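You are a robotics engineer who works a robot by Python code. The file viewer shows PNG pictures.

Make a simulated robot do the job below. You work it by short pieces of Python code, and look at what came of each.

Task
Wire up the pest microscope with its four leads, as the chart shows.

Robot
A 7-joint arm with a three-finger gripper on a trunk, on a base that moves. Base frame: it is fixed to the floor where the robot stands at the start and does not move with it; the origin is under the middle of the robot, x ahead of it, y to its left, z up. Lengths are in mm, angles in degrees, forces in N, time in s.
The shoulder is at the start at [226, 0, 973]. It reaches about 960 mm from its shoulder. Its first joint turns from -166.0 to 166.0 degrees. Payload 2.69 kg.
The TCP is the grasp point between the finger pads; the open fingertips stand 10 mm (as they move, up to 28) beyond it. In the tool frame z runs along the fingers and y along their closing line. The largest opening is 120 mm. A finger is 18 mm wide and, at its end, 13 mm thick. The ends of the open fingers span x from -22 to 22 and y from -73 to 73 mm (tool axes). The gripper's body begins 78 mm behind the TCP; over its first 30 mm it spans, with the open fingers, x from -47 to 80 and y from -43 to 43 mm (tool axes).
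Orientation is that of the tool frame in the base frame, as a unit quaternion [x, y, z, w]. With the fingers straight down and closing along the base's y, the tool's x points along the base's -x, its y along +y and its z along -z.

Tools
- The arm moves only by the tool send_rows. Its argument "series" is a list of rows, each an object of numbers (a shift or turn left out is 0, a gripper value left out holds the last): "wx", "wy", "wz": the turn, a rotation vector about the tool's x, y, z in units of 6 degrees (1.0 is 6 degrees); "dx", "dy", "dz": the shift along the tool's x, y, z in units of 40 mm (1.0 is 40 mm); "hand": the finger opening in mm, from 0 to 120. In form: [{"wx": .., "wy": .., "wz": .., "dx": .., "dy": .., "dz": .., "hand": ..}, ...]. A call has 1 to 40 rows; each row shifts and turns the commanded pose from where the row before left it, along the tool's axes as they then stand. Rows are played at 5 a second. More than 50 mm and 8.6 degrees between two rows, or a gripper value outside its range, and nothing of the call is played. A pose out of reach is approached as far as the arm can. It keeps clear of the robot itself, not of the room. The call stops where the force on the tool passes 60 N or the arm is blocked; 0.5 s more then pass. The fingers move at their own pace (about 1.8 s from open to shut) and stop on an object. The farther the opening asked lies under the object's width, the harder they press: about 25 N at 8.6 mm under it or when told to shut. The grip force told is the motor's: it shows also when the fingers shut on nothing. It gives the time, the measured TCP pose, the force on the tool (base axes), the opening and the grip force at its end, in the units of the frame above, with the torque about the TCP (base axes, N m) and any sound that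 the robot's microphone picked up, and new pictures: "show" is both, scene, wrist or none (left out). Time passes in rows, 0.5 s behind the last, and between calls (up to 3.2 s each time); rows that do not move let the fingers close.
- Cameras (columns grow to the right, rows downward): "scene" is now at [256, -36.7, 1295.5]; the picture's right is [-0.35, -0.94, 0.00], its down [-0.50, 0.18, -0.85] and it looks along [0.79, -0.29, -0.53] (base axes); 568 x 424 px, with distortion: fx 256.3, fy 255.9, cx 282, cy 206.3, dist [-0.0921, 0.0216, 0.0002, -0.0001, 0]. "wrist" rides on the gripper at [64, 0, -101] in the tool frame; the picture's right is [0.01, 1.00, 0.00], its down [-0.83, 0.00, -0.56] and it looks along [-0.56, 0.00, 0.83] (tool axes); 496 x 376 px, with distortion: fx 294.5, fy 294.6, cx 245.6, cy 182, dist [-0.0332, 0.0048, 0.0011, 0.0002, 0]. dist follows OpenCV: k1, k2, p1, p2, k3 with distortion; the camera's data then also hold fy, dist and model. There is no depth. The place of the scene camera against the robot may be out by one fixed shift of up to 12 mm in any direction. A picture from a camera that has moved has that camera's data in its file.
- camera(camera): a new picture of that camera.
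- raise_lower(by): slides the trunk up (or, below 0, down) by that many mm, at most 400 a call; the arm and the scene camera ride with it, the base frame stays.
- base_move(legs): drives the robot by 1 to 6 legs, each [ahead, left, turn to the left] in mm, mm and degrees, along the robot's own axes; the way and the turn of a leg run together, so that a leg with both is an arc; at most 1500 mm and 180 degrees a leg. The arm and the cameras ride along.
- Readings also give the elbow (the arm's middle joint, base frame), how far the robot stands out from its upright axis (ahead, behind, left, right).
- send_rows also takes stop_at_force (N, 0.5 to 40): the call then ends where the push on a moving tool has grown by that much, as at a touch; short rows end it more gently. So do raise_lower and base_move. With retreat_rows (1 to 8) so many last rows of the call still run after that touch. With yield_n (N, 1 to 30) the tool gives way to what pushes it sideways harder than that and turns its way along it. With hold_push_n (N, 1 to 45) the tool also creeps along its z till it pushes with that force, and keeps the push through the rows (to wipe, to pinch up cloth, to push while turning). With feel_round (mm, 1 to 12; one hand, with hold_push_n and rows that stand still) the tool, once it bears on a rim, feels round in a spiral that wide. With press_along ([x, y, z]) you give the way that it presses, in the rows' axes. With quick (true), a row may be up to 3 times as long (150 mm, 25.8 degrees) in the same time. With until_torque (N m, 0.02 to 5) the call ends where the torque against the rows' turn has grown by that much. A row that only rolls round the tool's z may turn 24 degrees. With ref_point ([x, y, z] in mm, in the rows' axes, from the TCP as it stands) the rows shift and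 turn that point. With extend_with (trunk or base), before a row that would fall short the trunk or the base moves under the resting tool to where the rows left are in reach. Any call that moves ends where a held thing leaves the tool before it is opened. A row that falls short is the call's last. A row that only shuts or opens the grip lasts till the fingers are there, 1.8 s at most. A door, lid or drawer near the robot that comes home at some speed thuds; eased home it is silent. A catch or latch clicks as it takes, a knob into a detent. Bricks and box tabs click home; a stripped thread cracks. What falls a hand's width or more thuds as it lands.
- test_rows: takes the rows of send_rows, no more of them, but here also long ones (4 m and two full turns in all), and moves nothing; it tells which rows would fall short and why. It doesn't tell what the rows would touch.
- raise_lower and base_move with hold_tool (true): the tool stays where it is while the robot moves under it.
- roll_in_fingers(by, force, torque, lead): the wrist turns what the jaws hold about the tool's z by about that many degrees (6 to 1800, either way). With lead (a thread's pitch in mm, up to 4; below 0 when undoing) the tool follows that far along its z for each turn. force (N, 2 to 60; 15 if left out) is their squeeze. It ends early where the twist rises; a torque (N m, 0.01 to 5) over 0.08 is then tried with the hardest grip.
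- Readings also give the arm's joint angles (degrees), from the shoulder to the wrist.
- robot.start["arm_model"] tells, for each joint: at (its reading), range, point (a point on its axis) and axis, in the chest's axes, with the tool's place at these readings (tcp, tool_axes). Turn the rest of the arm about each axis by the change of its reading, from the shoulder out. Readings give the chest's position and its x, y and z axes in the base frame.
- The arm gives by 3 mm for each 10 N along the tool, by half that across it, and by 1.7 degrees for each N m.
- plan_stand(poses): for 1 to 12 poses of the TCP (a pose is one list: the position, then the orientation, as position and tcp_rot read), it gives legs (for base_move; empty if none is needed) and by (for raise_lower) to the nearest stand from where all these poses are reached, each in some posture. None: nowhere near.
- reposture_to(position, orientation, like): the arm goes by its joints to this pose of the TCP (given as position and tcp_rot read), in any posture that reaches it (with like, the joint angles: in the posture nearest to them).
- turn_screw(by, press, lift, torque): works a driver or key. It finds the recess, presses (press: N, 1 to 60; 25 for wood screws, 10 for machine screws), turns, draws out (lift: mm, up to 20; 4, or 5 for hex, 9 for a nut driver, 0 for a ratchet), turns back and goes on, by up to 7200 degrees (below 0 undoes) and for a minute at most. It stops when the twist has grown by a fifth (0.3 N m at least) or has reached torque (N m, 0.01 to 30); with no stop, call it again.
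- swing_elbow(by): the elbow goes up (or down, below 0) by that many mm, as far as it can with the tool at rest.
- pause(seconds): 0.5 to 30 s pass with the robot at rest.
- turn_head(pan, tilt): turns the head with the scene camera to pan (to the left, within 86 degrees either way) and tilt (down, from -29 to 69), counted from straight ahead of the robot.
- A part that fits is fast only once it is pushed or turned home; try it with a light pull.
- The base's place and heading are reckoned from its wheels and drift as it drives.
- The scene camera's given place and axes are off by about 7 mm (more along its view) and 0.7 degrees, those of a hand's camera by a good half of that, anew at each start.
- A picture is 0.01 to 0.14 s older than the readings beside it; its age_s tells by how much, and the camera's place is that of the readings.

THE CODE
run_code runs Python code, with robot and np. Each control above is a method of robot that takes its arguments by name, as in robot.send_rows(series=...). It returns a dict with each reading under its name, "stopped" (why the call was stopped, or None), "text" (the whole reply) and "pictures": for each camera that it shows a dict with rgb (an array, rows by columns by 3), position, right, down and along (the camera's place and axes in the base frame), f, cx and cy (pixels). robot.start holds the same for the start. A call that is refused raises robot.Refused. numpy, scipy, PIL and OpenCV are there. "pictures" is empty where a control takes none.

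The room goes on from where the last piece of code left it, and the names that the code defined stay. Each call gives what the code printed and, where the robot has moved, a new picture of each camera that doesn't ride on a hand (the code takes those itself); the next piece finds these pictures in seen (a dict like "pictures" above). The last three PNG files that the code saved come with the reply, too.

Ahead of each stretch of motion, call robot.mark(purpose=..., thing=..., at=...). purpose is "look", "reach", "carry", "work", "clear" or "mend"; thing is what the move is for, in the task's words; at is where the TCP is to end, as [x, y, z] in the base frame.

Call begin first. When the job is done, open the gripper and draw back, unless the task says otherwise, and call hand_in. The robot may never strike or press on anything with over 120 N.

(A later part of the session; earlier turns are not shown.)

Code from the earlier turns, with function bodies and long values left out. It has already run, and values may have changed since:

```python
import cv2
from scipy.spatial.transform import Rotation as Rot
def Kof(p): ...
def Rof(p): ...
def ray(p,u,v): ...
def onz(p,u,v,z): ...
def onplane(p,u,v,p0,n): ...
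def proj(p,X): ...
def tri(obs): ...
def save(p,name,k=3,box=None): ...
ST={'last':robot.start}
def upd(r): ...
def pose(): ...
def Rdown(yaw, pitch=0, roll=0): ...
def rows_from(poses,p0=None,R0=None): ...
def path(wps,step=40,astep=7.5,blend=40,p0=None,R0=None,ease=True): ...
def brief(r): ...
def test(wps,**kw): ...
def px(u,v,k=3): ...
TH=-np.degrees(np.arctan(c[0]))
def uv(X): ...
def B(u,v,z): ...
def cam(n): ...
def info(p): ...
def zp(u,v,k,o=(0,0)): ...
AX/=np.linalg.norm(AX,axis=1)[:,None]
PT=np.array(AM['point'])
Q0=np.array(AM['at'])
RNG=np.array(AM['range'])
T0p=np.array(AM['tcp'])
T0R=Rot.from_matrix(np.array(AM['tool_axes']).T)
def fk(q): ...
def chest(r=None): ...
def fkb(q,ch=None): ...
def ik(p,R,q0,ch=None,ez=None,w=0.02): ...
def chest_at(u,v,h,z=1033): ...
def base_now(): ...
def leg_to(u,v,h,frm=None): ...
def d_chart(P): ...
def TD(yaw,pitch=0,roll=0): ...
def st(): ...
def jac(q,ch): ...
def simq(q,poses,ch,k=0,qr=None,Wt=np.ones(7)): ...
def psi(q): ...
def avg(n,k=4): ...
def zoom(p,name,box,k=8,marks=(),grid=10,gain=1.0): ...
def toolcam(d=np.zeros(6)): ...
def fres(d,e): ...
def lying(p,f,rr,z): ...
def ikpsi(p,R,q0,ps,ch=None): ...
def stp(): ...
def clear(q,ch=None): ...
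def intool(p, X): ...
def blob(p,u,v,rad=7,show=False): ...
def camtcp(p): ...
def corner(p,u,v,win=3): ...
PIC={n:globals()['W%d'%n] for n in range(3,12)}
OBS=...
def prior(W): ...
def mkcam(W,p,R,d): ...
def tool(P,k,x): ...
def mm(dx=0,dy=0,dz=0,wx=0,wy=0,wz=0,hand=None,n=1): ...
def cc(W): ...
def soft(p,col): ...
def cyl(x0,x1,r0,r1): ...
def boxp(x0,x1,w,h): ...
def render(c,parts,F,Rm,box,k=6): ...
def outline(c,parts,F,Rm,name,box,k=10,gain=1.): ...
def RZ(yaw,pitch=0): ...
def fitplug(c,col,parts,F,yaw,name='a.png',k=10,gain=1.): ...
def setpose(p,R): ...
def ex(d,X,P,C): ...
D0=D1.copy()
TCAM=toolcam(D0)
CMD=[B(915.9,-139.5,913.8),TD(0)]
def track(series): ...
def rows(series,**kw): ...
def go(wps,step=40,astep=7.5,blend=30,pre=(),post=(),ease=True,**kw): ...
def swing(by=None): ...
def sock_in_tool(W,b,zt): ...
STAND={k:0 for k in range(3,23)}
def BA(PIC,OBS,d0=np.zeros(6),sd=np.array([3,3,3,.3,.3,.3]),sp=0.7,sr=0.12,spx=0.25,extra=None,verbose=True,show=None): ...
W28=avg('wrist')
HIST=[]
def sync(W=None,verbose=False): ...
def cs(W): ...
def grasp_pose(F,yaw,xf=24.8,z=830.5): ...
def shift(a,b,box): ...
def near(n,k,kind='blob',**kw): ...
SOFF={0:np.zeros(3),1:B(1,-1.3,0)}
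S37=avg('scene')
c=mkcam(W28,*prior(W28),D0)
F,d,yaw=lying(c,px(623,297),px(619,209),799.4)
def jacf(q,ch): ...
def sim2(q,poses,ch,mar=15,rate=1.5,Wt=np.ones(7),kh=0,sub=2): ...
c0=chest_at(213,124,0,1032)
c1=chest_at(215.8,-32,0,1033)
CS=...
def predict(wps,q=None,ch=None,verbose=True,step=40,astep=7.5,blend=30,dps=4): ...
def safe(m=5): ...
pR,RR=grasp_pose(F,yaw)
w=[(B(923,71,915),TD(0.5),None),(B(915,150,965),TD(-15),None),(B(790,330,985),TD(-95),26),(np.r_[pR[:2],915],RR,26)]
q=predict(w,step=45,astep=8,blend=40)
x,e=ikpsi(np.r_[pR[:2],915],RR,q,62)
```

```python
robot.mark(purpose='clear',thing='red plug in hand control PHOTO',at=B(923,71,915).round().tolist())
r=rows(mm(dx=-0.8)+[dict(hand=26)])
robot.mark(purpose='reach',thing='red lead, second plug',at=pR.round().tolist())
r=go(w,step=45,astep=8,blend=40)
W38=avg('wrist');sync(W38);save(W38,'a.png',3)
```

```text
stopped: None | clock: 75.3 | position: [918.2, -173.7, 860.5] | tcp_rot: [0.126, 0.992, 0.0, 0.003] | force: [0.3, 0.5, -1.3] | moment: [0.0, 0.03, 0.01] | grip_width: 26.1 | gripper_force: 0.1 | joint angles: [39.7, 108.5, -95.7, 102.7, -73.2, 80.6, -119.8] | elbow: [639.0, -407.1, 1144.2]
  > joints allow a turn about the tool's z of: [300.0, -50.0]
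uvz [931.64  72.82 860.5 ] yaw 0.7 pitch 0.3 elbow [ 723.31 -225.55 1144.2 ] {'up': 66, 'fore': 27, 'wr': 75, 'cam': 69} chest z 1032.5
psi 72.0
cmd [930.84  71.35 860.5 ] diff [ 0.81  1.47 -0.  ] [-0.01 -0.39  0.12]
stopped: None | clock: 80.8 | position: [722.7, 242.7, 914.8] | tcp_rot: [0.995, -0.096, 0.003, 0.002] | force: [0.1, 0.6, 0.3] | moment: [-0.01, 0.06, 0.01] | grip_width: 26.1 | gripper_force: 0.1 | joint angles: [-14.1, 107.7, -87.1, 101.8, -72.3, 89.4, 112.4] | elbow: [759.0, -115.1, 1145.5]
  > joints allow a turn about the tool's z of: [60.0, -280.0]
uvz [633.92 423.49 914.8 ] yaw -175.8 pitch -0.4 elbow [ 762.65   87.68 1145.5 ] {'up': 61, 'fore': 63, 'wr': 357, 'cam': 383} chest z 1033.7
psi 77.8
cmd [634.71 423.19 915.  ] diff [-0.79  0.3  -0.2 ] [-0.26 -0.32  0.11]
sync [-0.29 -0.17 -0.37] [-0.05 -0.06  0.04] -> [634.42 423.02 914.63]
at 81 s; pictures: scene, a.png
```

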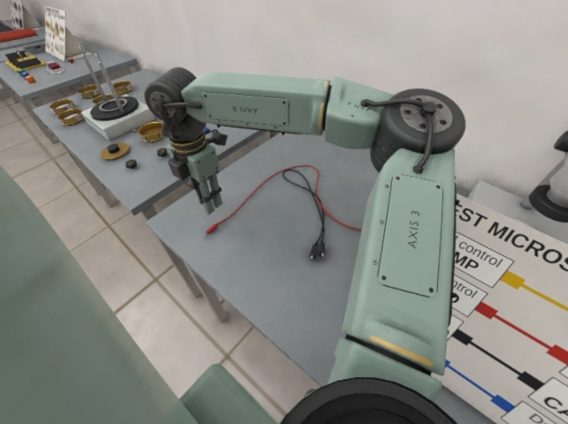

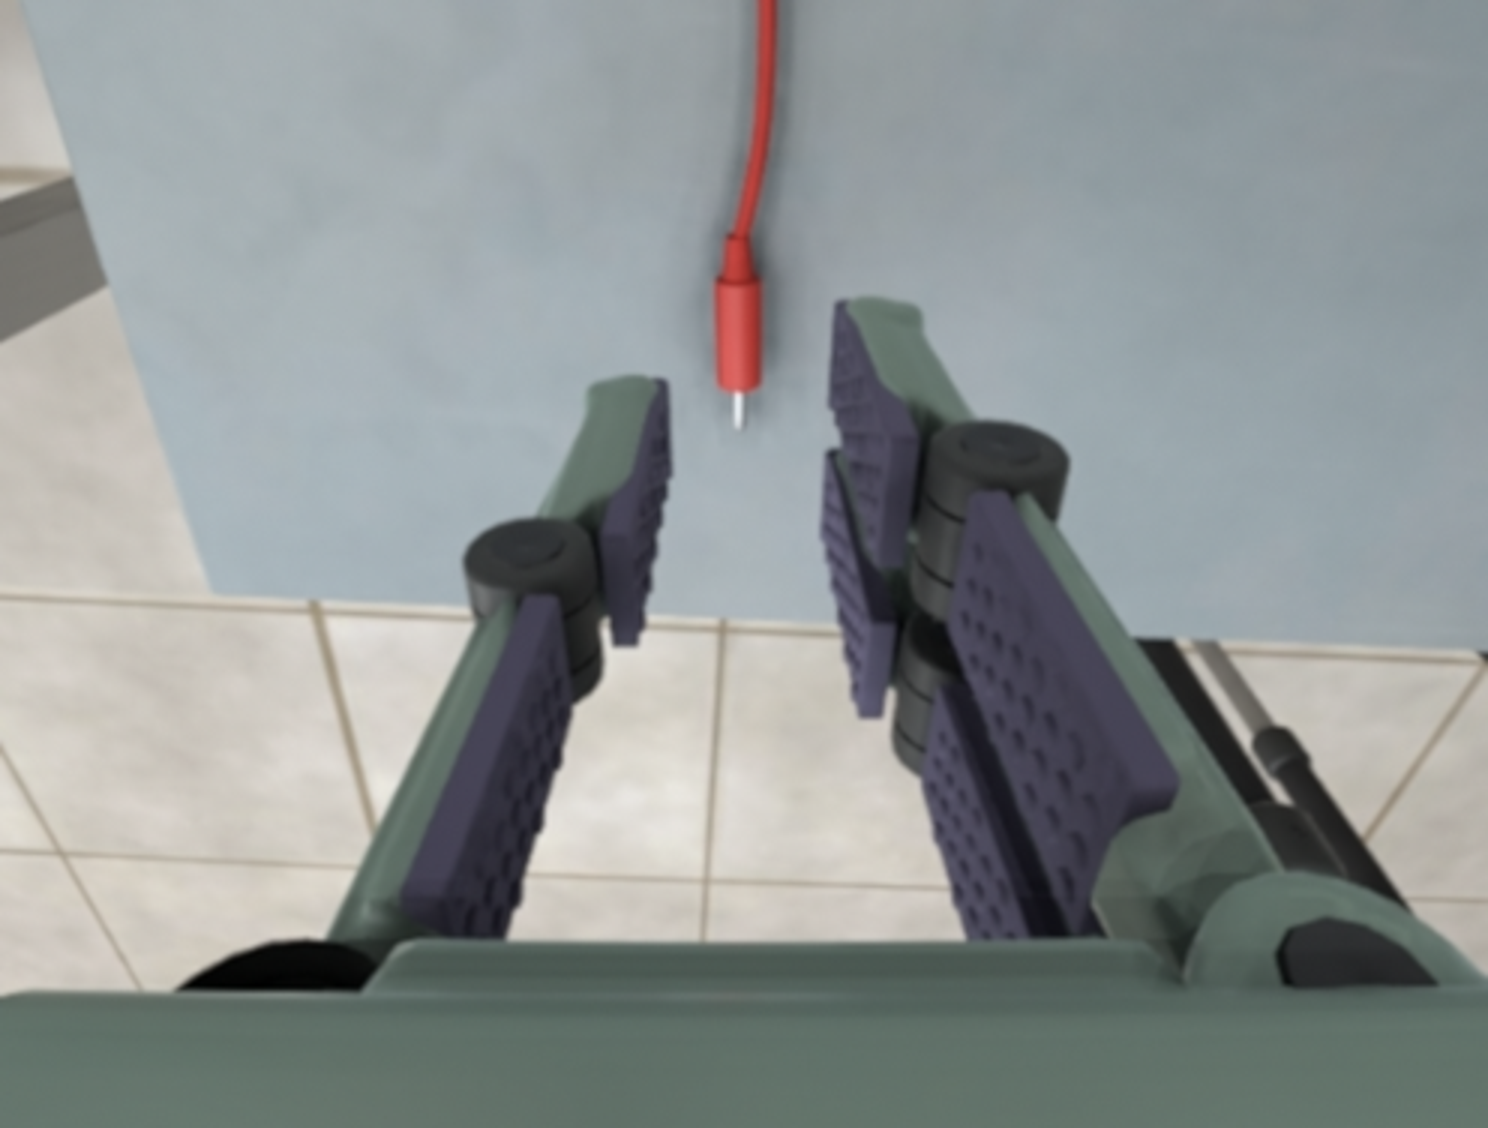

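```python
F,d,yaw=lying(cs(W38),px(739,385),px(738,280),799.4)
pR,RR=grasp_pose(F,yaw,z=831)
predict([(pR,RR,None)],step=35)
if safe(15):
    r=go([(pR,RR,None)],step=35)
    W39=avg('wrist');sync(W39);zoom(W39,'a.png',(205,100,295,230),7,marks=proj(TCAM,[[x,-0.3,31.6] for x in(-24.8,3.2)]));print(uv(camtcp(W39)[0]))
```

```text
front [608.18 422.43 799.4 ] len 27.7 yaw -175.3
end [-15. 102. -94. 105. -80.  83. 114.] psi 78 min {'up': 34, 'fore': 36, 'wr': 348, 'cam': 382, 'lim': 17, 'err': 0, 'worst': 29}
stopped: None | clock: 82.0 | position: [720.6, 243.1, 830.5] | tcp_rot: [0.996, -0.092, -0.001, -0.001] | force: [-0.3, -0.1, 0.6] | moment: [-0.02, -0.01, 0.01] | grip_width: 26.1 | gripper_force: 0.1 | joint angles: [-14.6, 102.1, -94.6, 104.6, -79.3, 82.5, 113.6] | elbow: [771.1, -115.6, 1107.4]
  > joints allow a turn about the tool's z of: [60.0, -280.0]
uvz [631.79 423.33 830.5 ] yaw -175.4 pitch 0.1 elbow [ 774.46   90.37 1107.4 ] {'up': 35, 'fore': 37, 'wr': 347, 'cam': 381} chest z 1033.7
psi 77.6
cmd [632.92 424.18 831.  ] diff [-1.13 -0.86 -0.5 ] [ 0.12  0.1  -0.11]
sync [-0.16 -0.19  0.13] [-0.    0.04 -0.01] -> [632.75 423.99 831.13]
[633.08 423.75 831.84]
at 82 s; pictures: scene, a.png
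```

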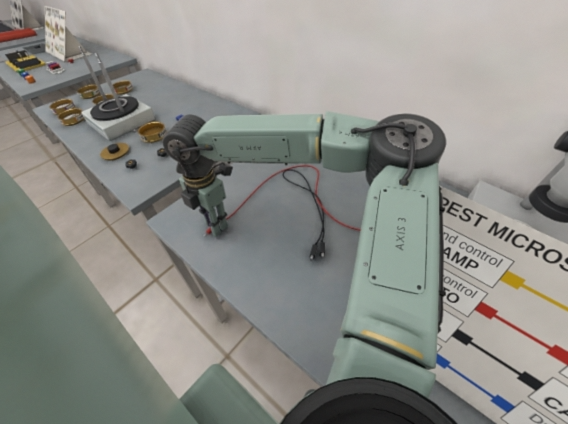

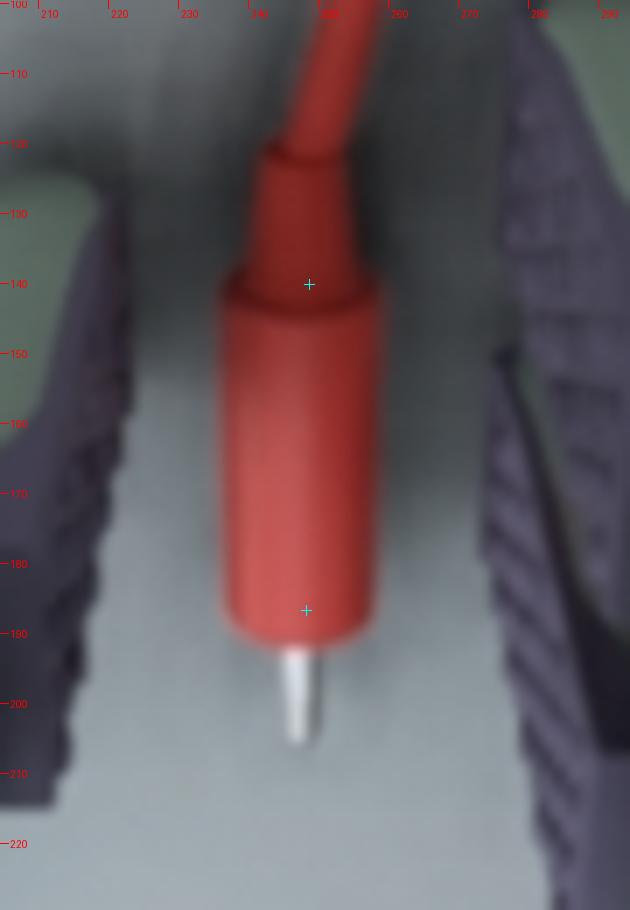

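```python
r=rows([dict(hand=0),{}])
W40=avg('wrist');zoom(W40,'a.png',(205,100,295,230),6,marks=proj(TCAM,[[x,-0.3,31.6] for x in(-24.8,3.2)]))
w=[(B(640,420,910),TD(-173),None),(B(760,330,1000),TD(-110),None),(B(905,170,985),TD(-25),None),(B(918,50,930),TD(0),None),(B(916,-100,918),TD(0),None),(B(915,-207,912),TD(0.6),None)]
q=predict(w,step=40,astep=8,blend=40)
for i in range(2,6): predict(w[:i],step=40,astep=8,blend=40)
```

```text
stopped: None | clock: 83.3 | position: [721.6, 243.1, 832.4] | tcp_rot: [0.996, -0.092, -0.001, -0.001] | force: [-0.2, 0.1, -0.5] | moment: [-0.01, 0.01, -0.02] | grip_width: 11.9 | gripper_force: 24.8 | joint angles: [-14.6, 102.1, -94.5, 104.6, -79.2, 82.5, 113.5] | elbow: [768.2, -115.7, 1104.5]
  > mean force: [0.07, -0.11, 0.02]
  > joints allow a turn about the tool's z of: [60.0, -280.0]
uvz [632.75 423.59 832.4 ] yaw -175.4 pitch 0.1 elbow [ 771.69   89.51 1104.5 ] {'up': 35, 'fore': 37, 'wr': 347, 'cam': 381} chest z 1033.7
psi 77.7
cmd [632.75 423.99 831.13] diff [ 0.   -0.4   1.27] [ 0.13  0.06 -0.1 ]
end [  71.   96.  -79.  100.  -82.  100. -150.] psi 92 min {'up': 34, 'fore': 14, 'wr': 53, 'cam': 20, 'lim': 15, 'err': 0, 'worst': 1}
end [  4. 109. -76.  99. -69. 100.  29.] psi 84 min {'up': 34, 'fore': 36, 'wr': 250, 'cam': 380, 'lim': 15, 'err': 0, 'worst': 16}
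end [ 27. 107. -78.  95. -72. 100. -83.] psi 85 min {'up': 34, 'fore': 36, 'wr': 117, 'cam': 162, 'lim': 15, 'err': 0, 'worst': 16}
end [  43.   99.  -78.  103.  -78.  100. -117.] psi 90 min {'up': 34, 'fore': 13, 'wr': 58, 'cam': 21, 'lim': 15, 'err': 0, 'worst': -2}
end [  61.   97.  -78.  105.  -80.  100. -135.] psi 92 min {'up': 34, 'fore': 14, 'wr': 54, 'cam': 20, 'lim': 15, 'err': 0, 'worst': 0}
at 83 s; pictures: scene, a.png
```

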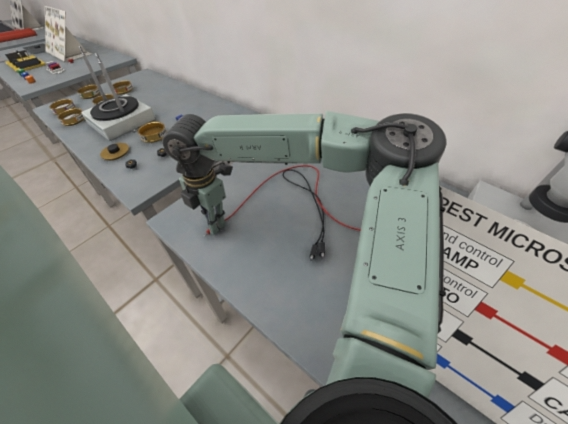

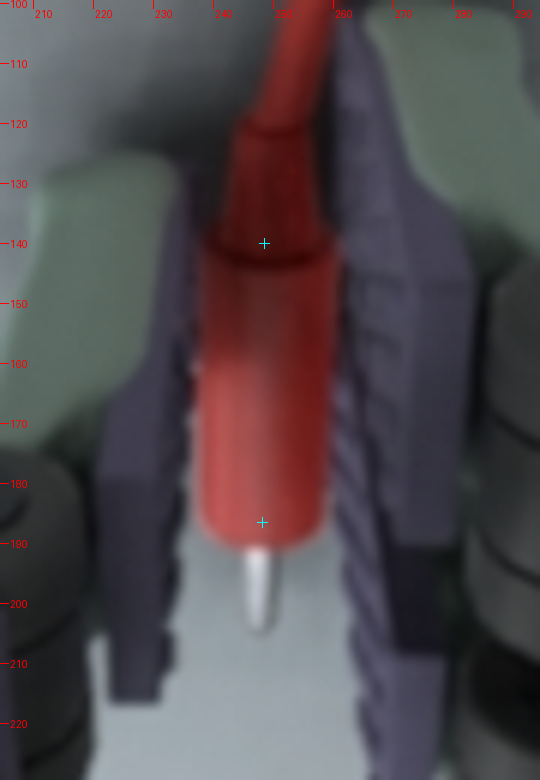

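```python
robot.mark(purpose='carry',thing='red lead to microscope PHOTO',at=B(915,-207,860).round().tolist())
w=[(B(640,420,910),TD(-173),None),(B(760,330,1000),TD(-105),None),(B(912,150,985),TD(0),None)]
q=predict(w,step=40,astep=8,blend=40)
if safe(8):
    r=go(w,step=40,astep=8,blend=40)
    W41=avg('wrist');sync(W41);save(W41,'a.png',2);S41=avg('scene');zoom(S41,'b.png',(220,130,420,330),6)
```

```text
end [  29.  107.  -78.   95.  -71.  100. -111.] psi 85 min {'up': 33, 'fore': 35, 'wr': 105, 'cam': 104, 'lim': 15, 'err': 0, 'worst': 15}
stopped: None | clock: 88.9 | position: [919.1, -93.2, 986.3] | tcp_rot: [0.132, 0.991, 0.0, 0.0] | force: [0.1, 0.7, -0.3] | moment: [-0.02, 0.0, -0.01] | grip_width: 11.9 | gripper_force: 25.0 | joint angles: [28.9, 106.6, -77.3, 94.5, -72.1, 100.8, -110.7] | elbow: [686.3, -355.2, 1141.3]
  > joints allow a turn about the tool's z of: [290.0, -60.0]
uvz [911.43 150.74 986.3 ] yaw 0.0 pitch 0.0 elbow [ 755.37 -163.08 1141.3 ] {'up': 47, 'fore': 48, 'wr': 107, 'cam': 105} chest z 1033.4
psi 85.9
cmd [912. 150. 985.] diff [-0.57  0.74  1.3 ] [-0.    0.    0.01]
sync [0.11 0.24 0.72] [-0.03 -0.03  0.03] -> [912.11 150.24 985.72]
at 89 s; pictures: scene, a.png, b.png
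```

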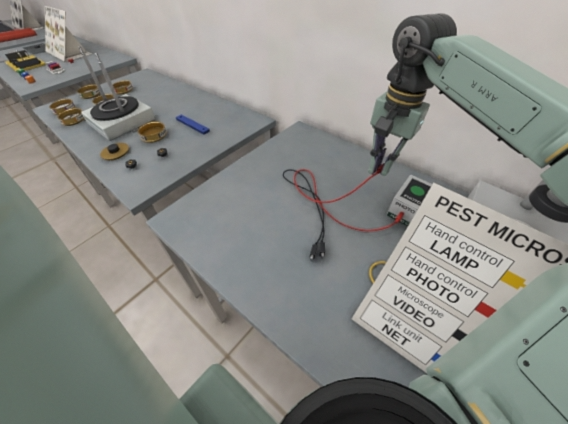

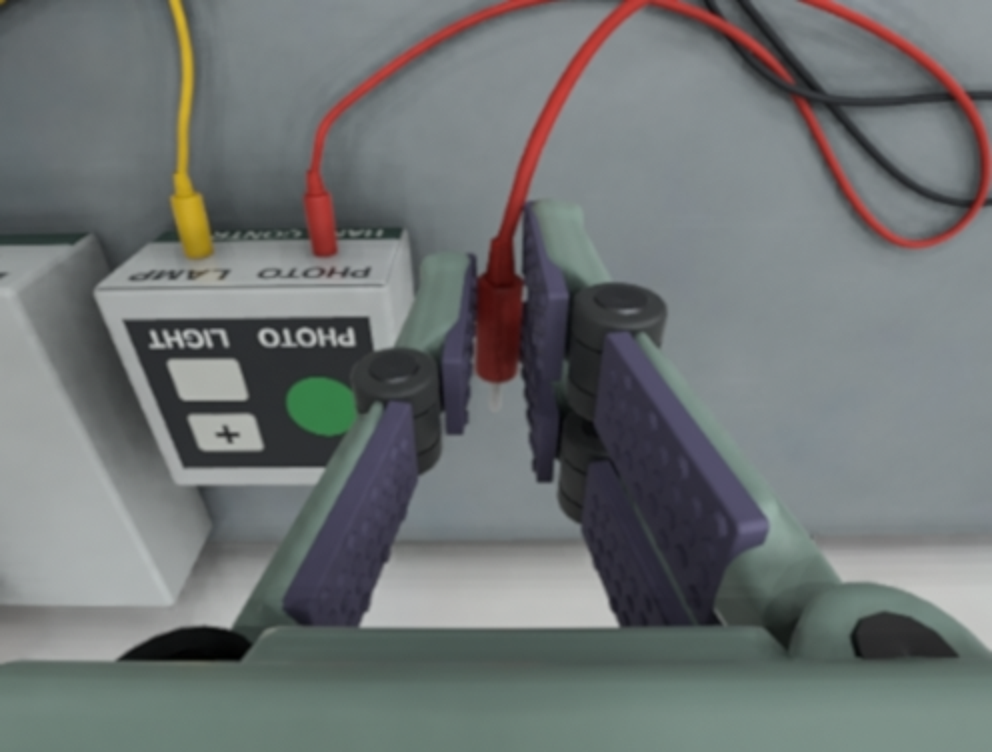

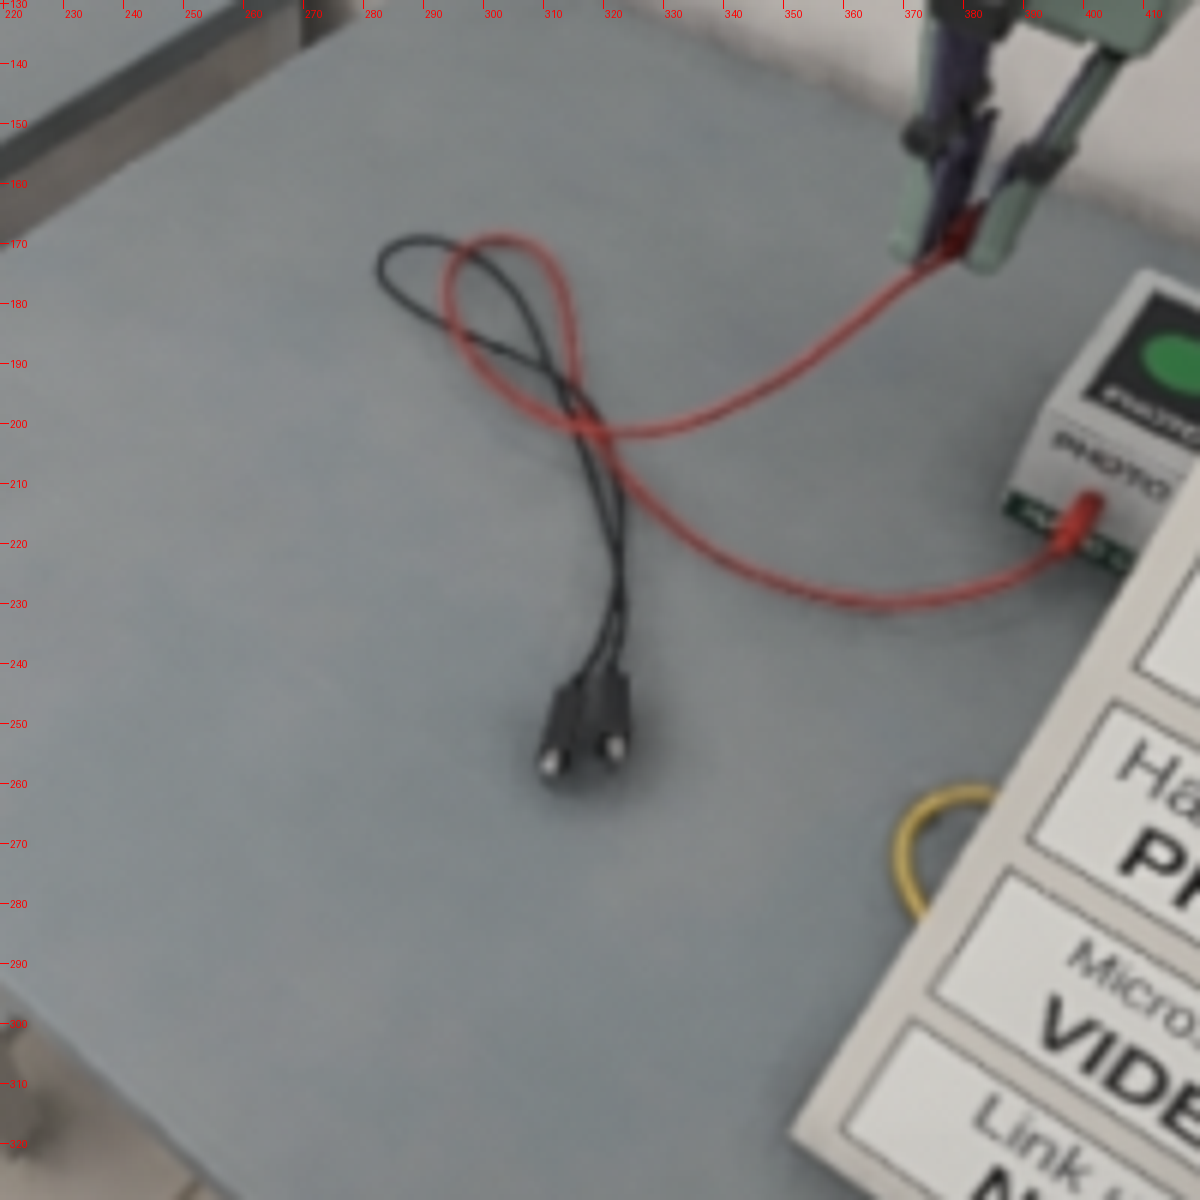

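```python
w=[(B(918,50,925),TD(0),None),(B(916,-110,912),TD(0.3),None),(B(915,-200,900),TD(0.6),None),(B(915.3,-207.3,860.3),TD(0.6),None)]
q=np.array(ST['last']['joint angles'])
for ps in (76,70):
    x,e=ikpsi(*fkb(q)[:2],q,ps);print(x.round());predict(w,q=x,step=40,blend=25);predict(w[:3],q=x,step=40,blend=25)
```

```text
[  30.  114.  -84.   95.  -66.   94. -113.]
end [  72.   97.  -86.  102.  -83.   92. -150.] psi 87 min {'up': 65, 'fore': -7, 'wr': 53, 'cam': 22, 'lim': 14, 'err': 0, 'worst': -14}
end [  71.  100.  -83.  101.  -79.   95. -150.] psi 87 min {'up': 65, 'fore': 26, 'wr': 53, 'cam': 22, 'lim': 14, 'err': 0, 'worst': 19}
[  31.  118.  -87.   95.  -62.   90. -115.]
end [  72.   98.  -88.  102.  -81.   91. -150.] psi 85 min {'up': 72, 'fore': -4, 'wr': 53, 'cam': 22, 'lim': 10, 'err': 0, 'worst': -10}
end [  71.  101.  -84.  101.  -78.   93. -150.] psi 85 min {'up': 72, 'fore': 30, 'wr': 53, 'cam': 22, 'lim': 10, 'err': 0, 'worst': 23}
at 89 s; pictures: none, as the robot has not moved
```

```python
swing(55)
predict(w[:3],step=40,blend=25)
if safe(12):
    r=go(w[:3],step=40,blend=25)
    W42=avg('wrist');sync(W42);save(W42,'b.png',2)
    swing()
    predict(w[3:],step=25)
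    if safe(12):
        r=go(w[3:],step=25)
        W43=avg('wrist');sync(W43);zoom(W43,'a.png',(215,165,285,245),12,marks=proj(TCAM,[[x,-0.3,32] for x in(-24.5,-38,-44)]),gain=1.3);save(W43,'c.png',2)
```

```text
swing 55 None
uvz [910.99 150.83 986.5 ] yaw 0.0 pitch 0.0 elbow [ 733.95 -162.05 1200.6 ] {'up': 109, 'fore': 106, 'wr': 106, 'cam': 105} chest z 1033.8
psi 71.0
end [  71.  101.  -84.  101.  -78.   94. -150.] psi 86 min {'up': 70, 'fore': 28, 'wr': 53, 'cam': 22, 'lim': 11, 'err': 0, 'worst': 21}
stopped: None | clock: 92.4 | position: [831.4, -434.1, 898.3] | tcp_rot: [0.127, 0.992, 0.0, 0.002] | force: [0.1, 0.5, 0.1] | moment: [0.05, 0.0, 0.03] | grip_width: 11.9 | gripper_force: 24.9 | joint angles: [71.1, 101.7, -84.8, 100.7, -77.7, 92.6, -149.9] | elbow: [477.0, -495.0, 1108.0]
  > joints allow a turn about the tool's z of: [210.0, -20.0]
uvz [ 916.07 -201.22  898.3 ] yaw 0.6 pitch 0.2 elbow [ 589.98 -352.81 1108.  ] {'up': 164, 'fore': 29, 'wr': 53, 'cam': 33} chest z 1031.7
psi 84.2
cmd [ 915. -200.  900.] diff [ 1.07 -1.22 -1.7 ] [-0.03 -0.23 -0.01]
sync [ 0.59 -0.2  -0.95] [ 0.07 -0.08  0.04] -> [ 915.59 -200.2   899.05]
swing 110.0 None
uvz [ 915.64 -199.27  898.1 ] yaw 0.6 pitch 0.3 elbow [ 582.21 -312.33 1212.  ] {'up': 221, 'fore': 63, 'wr': 54, 'cam': 34} chest z 1033.2
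psi 59.2
end [  71.  109.  -96.  102.  -72.   80. -153.] psi 71 min {'up': 186, 'fore': 18, 'wr': 53, 'cam': 38, 'lim': 7, 'err': 0, 'worst': 16}
stopped: None | clock: 94.6 | position: [829.6, -438.1, 860.9] | tcp_rot: [0.127, 0.992, 0.0, 0.002] | force: [0.5, 1.0, -0.6] | moment: [-0.01, -0.05, -0.02] | grip_width: 11.9 | gripper_force: 24.7 | joint angles: [70.5, 113.0, -100.2, 101.8, -69.0, 76.1, -153.7] | elbow: [478.4, -476.2, 1169.8]
  > joints allow a turn about the tool's z of: [330.0, -20.0]
uvz [ 915.38 -205.56  860.9 ] yaw 0.6 pitch 0.2 elbow [ 586.41 -334.3  1169.8 ] {'up': 195, 'fore': 24, 'wr': 54, 'cam': 53} chest z 1033.2
psi 65.9
cmd [ 915.3 -207.3  860.3] diff [0.08 1.74 0.6 ] [-0.03 -0.23 -0.01]
sync [0.11 0.54 0.06] [-0.01 -0.04  0.02] -> [ 915.41 -206.76  860.36]
at 95 s; pictures: scene, b.png, a.png, c.png
```

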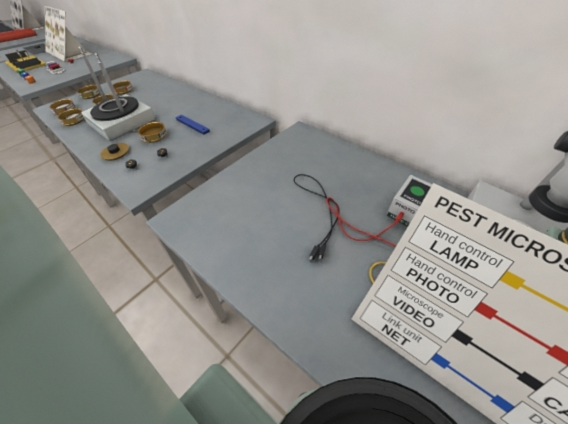

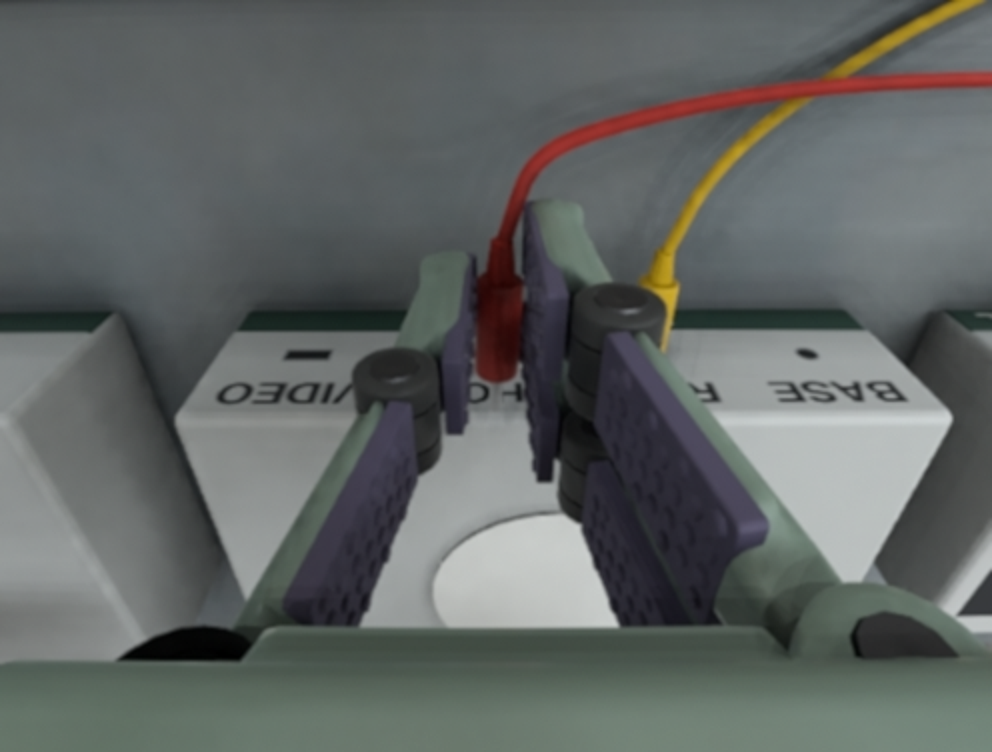

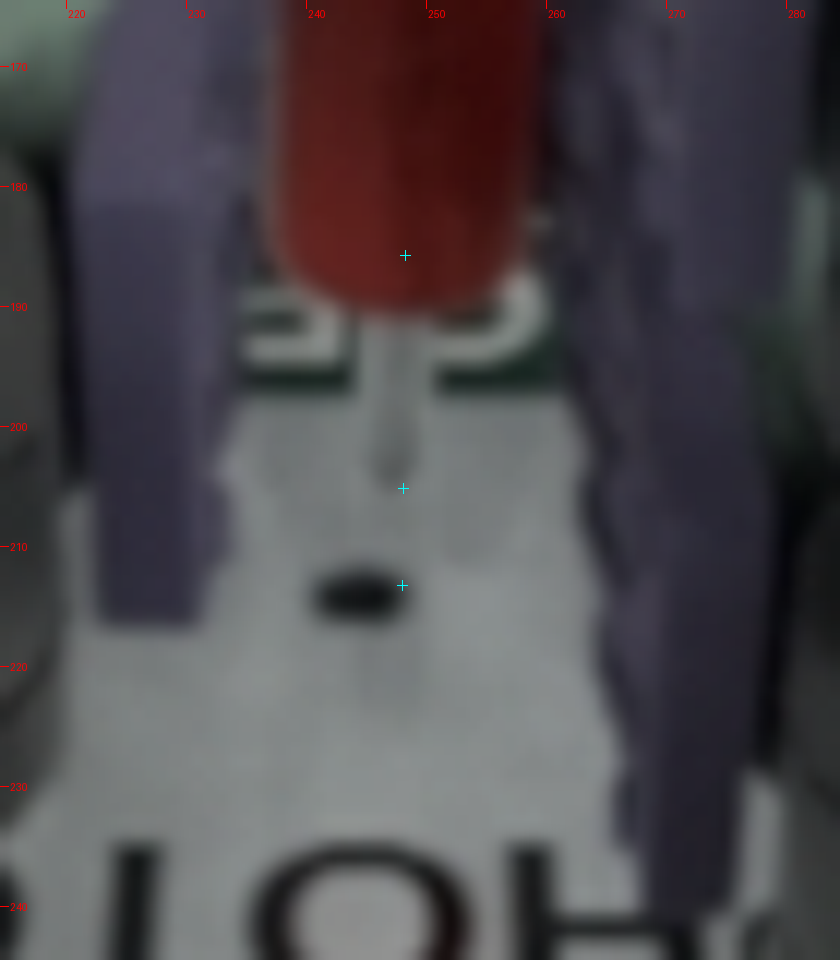

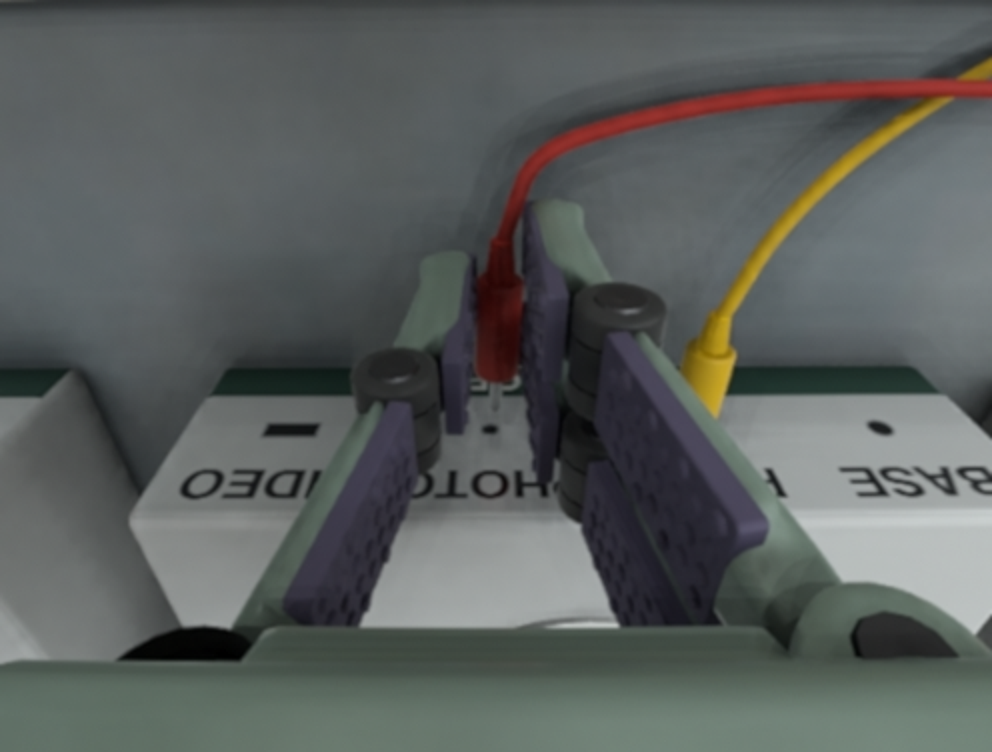

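```python
for k in (42,43,37): PIC[k]=globals()['W%d'%k];STAND[k]=1
SOFF[1]=B(1,-0.7,0)
for k in (42,43): OBS['BASE'][k]=near('BASE',k);OBS['VIDEO'][k]=near('VIDEO',k,rad=18)
OBS['PHOTOm'][43]=blob(W43,244.5,214.3,6);OBS['bandML'][42]=near('bandML',42,'c');OBS['bandML'][43]=near('bandML',43,'c')
OBS['bandHR']={k:v for k,v in OBS['bandHR'].items() if k not in(22,9)}
SK=['LAMP','PHOTOh','BASE','RING','PHOTOm','VIDEO']
def ex(d,X,P,C):
    a=tool(P,7,X['yF']);b=tool(P,17,X['LAMP']);zs=np.array([X[n][2] for n in SK if n in X])
    return np.r_[(a-b)/np.array([.5,.3,.3]),(P[17][0][2]-P[7][0][2]-28.4)/.5,(zs-zs.mean())/0.1]
_,MX,MP,MC=BA(PIC,OBS,extra=ex,show=[43]);print(tool(MP,43,MX['PHOTOm']),tool(MP,33,MX['PHOTOh']),tool(MP,24,MX['RING']),tool(MP,17,MX['LAMP']),OBS['PHOTOm'][43])
```

```text
mount [-1.45 -1.7  -1.11  0.22  0.04  0.19] cost 109.3 stands [(array([ 1.07, -0.81]), np.float64(-0.02))]
BASE [958.84 -92.83 828.64] [0.2, 0.1, 0.2, 0.1, 0.1, 0.1, 0.2, 0.1, 0.2, 0.4]
bandML [959.7  -62.83 810.8 ] [0.4, 0.1, 0.3, 0.3, 0.2, 0.1, 0.1, 0.2, 0.3, 0.2, 0.2, 0.2, 0.4]
PHOTOm [ 960.58 -208.09  828.57] [0.2, 0.1, 0.1]
VIDEO [ 961.43 -266.04  828.56] [0.1, 0.1, 0.0, 0.1]
43 [ 916.05 -206.4   860.04] [-0.38  0.01 -0.52  0.07 -0.    0.06]
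[-44.45  -2.23  31.54] [-44.75  -0.07  30.89] [-40.08   0.13  32.39] [-24.63  -0.44  29.86] (np.float64(244.6303947756674), np.float64(214.30823018744854))
at 95 s; pictures: none, as the robot has not moved
```

```python
robot.mark(purpose='work',thing='red plug into microscope PHOTO',at=B(936,-208,860).round().tolist())
r=rows(mm(dx=-4,dy=-1.7,dz=-0.4)+mm(dx=-5.5))
W44=avg('wrist');zoom(W44,'a.png',(215,165,285,245),12,gain=1.5)
```

```text
stopped: None | clock: 95.4 | position: [838.2, -441.3, 863.2] | tcp_rot: [0.126, 0.992, 0.001, 0.002] | force: [-1.6, 2.2, 0.5] | moment: [-0.01, -0.02, 0.05] | grip_width: 11.9 | gripper_force: 24.8 | joint angles: [69.8, 109.8, -97.8, 99.6, -71.4, 79.4, -153.7] | elbow: [478.7, -482.6, 1148.1]
  > joints allow a turn about the tool's z of: [330.0, -20.0]
uvz [ 924.51 -206.39  863.2 ] yaw 0.7 pitch 0.2 elbow [ 588.38 -340.4  1148.1 ] {'up': 181, 'fore': 21, 'wr': 63, 'cam': 60} chest z 1032.8
psi 69.9
cmd [ 924.93 -208.36  860.77] diff [-0.41  1.97  2.43] [ 0.09 -0.2   0.09]
at 95 s; pictures: scene, a.png
```

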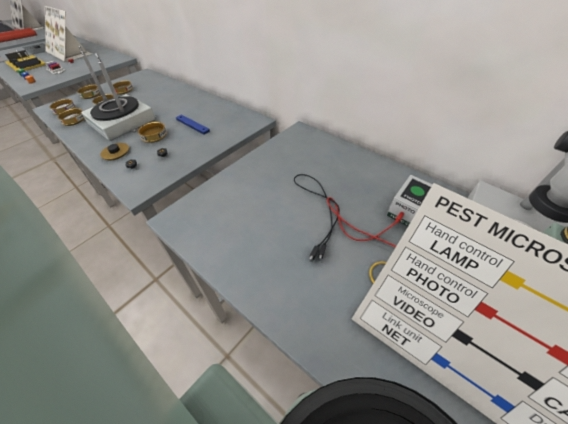

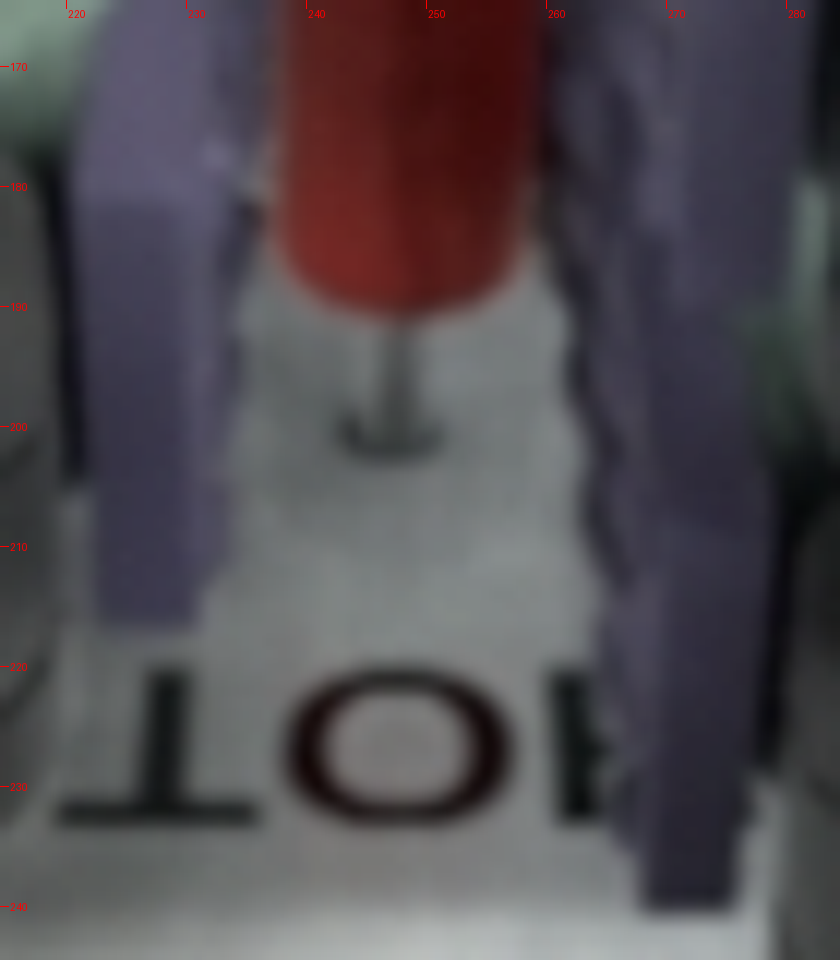

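```python
r=rows(mm(dx=-15.6,n=2))
W45=avg('wrist');zoom(W45,'a.png',(215,165,285,245),8,gain=1.5)
if 'snap' in r['text']:
    r=rows(mm(dx=7.3)+[{},{}]);W46=avg('wrist');zoom(W46,'b.png',(215,165,285,245),8,gain=1.5)
S46=avg('scene',6);zoom(S46,'c.png',(285,165,405,290),9,gain=1.3)
```

```text
stopped: None | clock: 96.1 | position: [848.9, -445.7, 862.6] | tcp_rot: [0.125, 0.992, 0.002, -0.005] | force: [-11.6, 5.7, 0.3] | moment: [0.1, 0.23, 0.11] | grip_width: 11.9 | gripper_force: 25.1 | joint angles: [67.9, 106.1, -95.2, 96.4, -74.0, 83.9, -153.8] | elbow: [494.1, -484.9, 1128.7]
  > joints allow a turn about the tool's z of: [330.0, -20.0]
  > heard: snap
uvz [ 935.99 -207.84  862.6 ] yaw 0.8 pitch -0.6 elbow [ 603.84 -338.58 1128.7 ] {'up': 162, 'fore': 16, 'wr': 75, 'cam': 68} chest z 1032.9
psi 74.5
cmd [ 940.53 -208.19  860.78] diff [-4.53  0.36  1.82] [0.31 0.58 0.2 ]
stopped: None | clock: 96.7 | position: [848.7, -444.2, 861.3] | tcp_rot: [0.126, 0.992, 0.0, 0.005] | force: [5.1, 1.2, -0.1] | moment: [0.03, -0.15, 0.1] | grip_width: 11.9 | gripper_force: 25.1 | joint angles: [69.0, 106.1, -94.9, 97.9, -74.7, 82.7, -153.2] | elbow: [490.5, -486.0, 1131.9]
  > mean force: [5.45, 1.05, 0.16]
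  > joints allow a turn about the tool's z of: [330.0, -20.0]
uvz [ 935.41 -206.44  861.3 ] yaw 0.7 pitch 0.6 elbow [ 600.65 -340.59 1131.9 ] {'up': 165, 'fore': 14, 'wr': 71, 'cam': 67} chest z 1032.0
psi 74.6
cmd [ 933.23 -208.27  860.77] diff [2.18 1.83 0.53] [-0.07 -0.53  0.09]
at 97 s; pictures: scene, a.png, b.png, c.png
```

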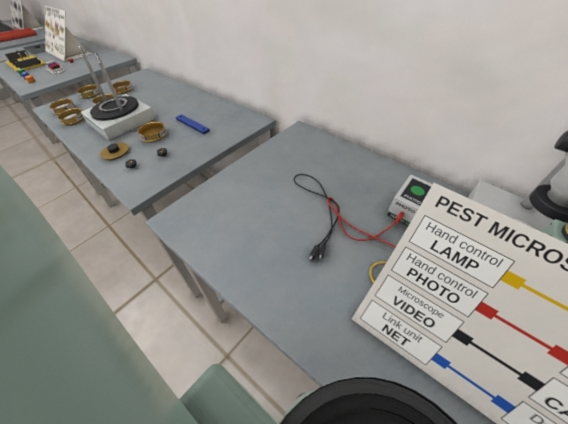

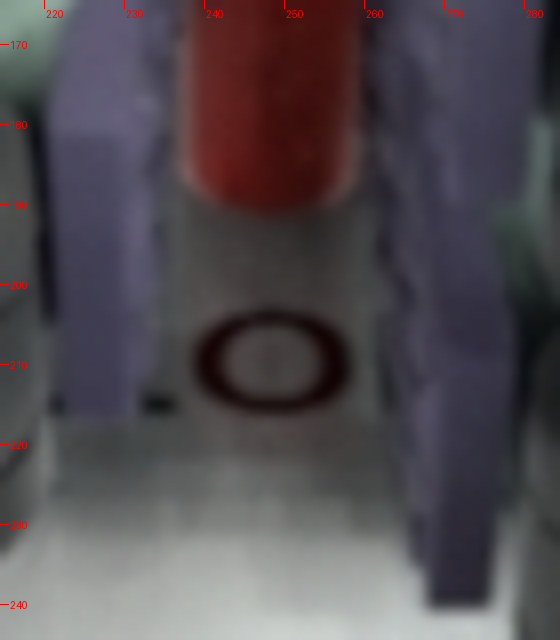

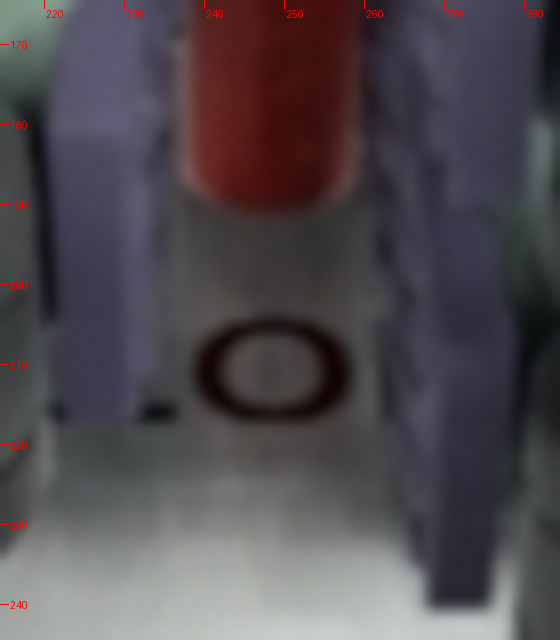

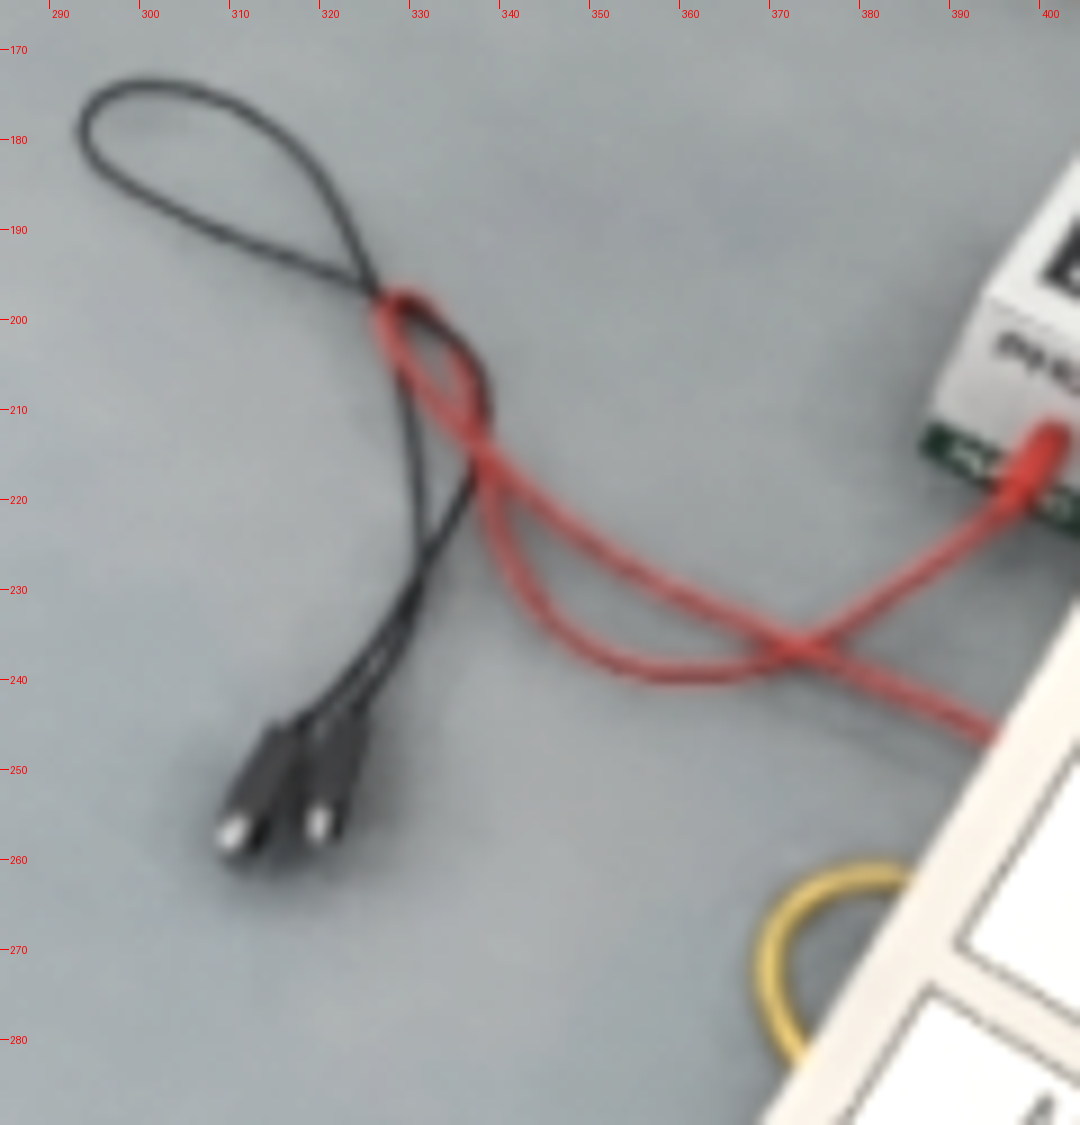

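```python
robot.mark(purpose='clear',thing='red plug in microscope PHOTO',at=B(917,-208,912).round().tolist())
w=[(B(928,-208,895),TD(0.5),None),(B(917,-200,914),TD(0),None)]
predict(w,step=25,blend=10)
r=go(w,step=25,blend=10,pre=mm(dx=-1.5)+[dict(hand=26)])
print([uv(onz(S46,*b,808)) for b in [(310.5,257),(316,245),(320,256),(323,243)]])
```

```text
end [  71.  109.  -89.  100.  -71.   88. -152.] psi 76 min {'up': 169, 'fore': 21, 'wr': 55, 'cam': 26, 'lim': 15, 'err': 0, 'worst': 21}
stopped: None | clock: 98.5 | position: [831.1, -431.2, 914.5] | tcp_rot: [0.129, 0.992, 0.001, -0.001] | force: [0.3, -0.3, -0.1] | moment: [0.01, -0.01, 0.01] | grip_width: 26.0 | gripper_force: 0.0 | joint angles: [71.3, 107.5, -87.4, 99.8, -72.2, 89.4, -151.2] | elbow: [474.4, -485.5, 1142.4]
  > joints allow a turn about the tool's z of: [130.0, -20.0]
uvz [ 915.02 -198.5   914.5 ] yaw 0.4 pitch -0.1 elbow [ 584.99 -344.32 1142.4 ] {'up': 184, 'fore': 52, 'wr': 54, 'cam': 25} chest z 1031.8
psi 78.0
cmd [ 917. -200.  914.] diff [-1.98  1.5   0.5 ] [0.13 0.1  0.36]
[array([720.22, 176.38, 808.  ]), array([755.7 , 185.85, 808.  ]), array([736.66, 160.92, 808.  ]), array([771.38, 176.14, 808.  ])]
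at 99 s; pictures: scene
```

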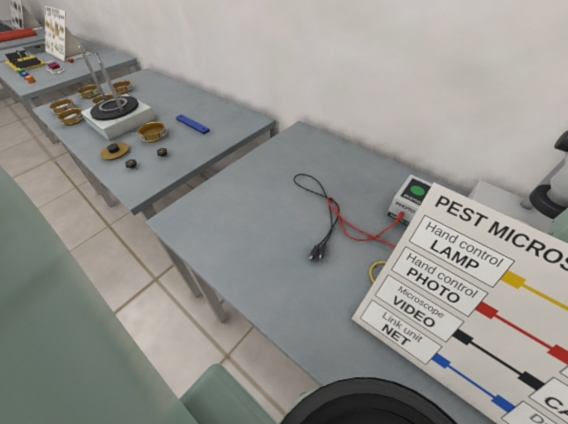

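```python
robot.mark(purpose='reach',thing='black lead',at=B(755,180,900).round().tolist())
def drive(legs,**kw):
    r=upd(robot.base_move(legs=legs,**kw)); brief(r); stp(); print('base',uv(base_now()[0]),base_now()[1]-TH)
    CMD[:]=pose();HIST.clear();return r
Rrel=chest()[1].inv()*CMD[1]
r=drive([[0,170,0]]);CMD[1]=chest()[1]*Rrel
W47=avg('wrist');sync(W47);save(W47,'a.png',2)
w=[(B(917,110,922),TD(0),None),(B(880,200,935),TD(-60),40),(B(765,187,915),TD(-160),40)]
q=predict(w,step=40,astep=8,blend=40)
predict([(B(762,185,832),TD(-160),None)],q=q);
```

```text
stopped: None | clock: 100.8 | position: [875.5, -268.7, 915.3] | tcp_rot: [0.133, 0.991, 0.0, -0.001] | force: [-0.3, 0.7, 0.5] | moment: [-0.02, 0.0, 0.0] | grip_width: 26.0 | gripper_force: 0.0 | joint angles: [71.2, 107.6, -87.5, 99.8, -72.2, 89.5, -151.0] | elbow: [519.4, -324.7, 1140.8]
uvz [915.31 -30.05 915.3 ] yaw -0.1 pitch -0.1 elbow [ 586.31 -177.35 1140.8 ] {'up': 186, 'fore': 54, 'wr': 53, 'cam': 23} chest z 1033.7
psi 77.9
base [214.61 135.12   0.  ] 0.18152719848985122
sync [-0.08 -0.51 -0.77] [0.02 0.11 0.01] -> [915.23 -30.55 914.53]
end [ 63. 109. -76. 133. -67.  87.  53.] psi 77 min {'up': 109, 'fore': 56, 'wr': 53, 'cam': 23, 'lim': 14, 'err': 0, 'worst': 54}
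end [ 61.  97. -86. 137. -83.  88.  57.] psi 85 min {'up': 100, 'fore': 38, 'wr': 100, 'cam': 178, 'lim': 10, 'err': 0, 'worst': 36}
at 101 s; pictures: scene, a.png
```

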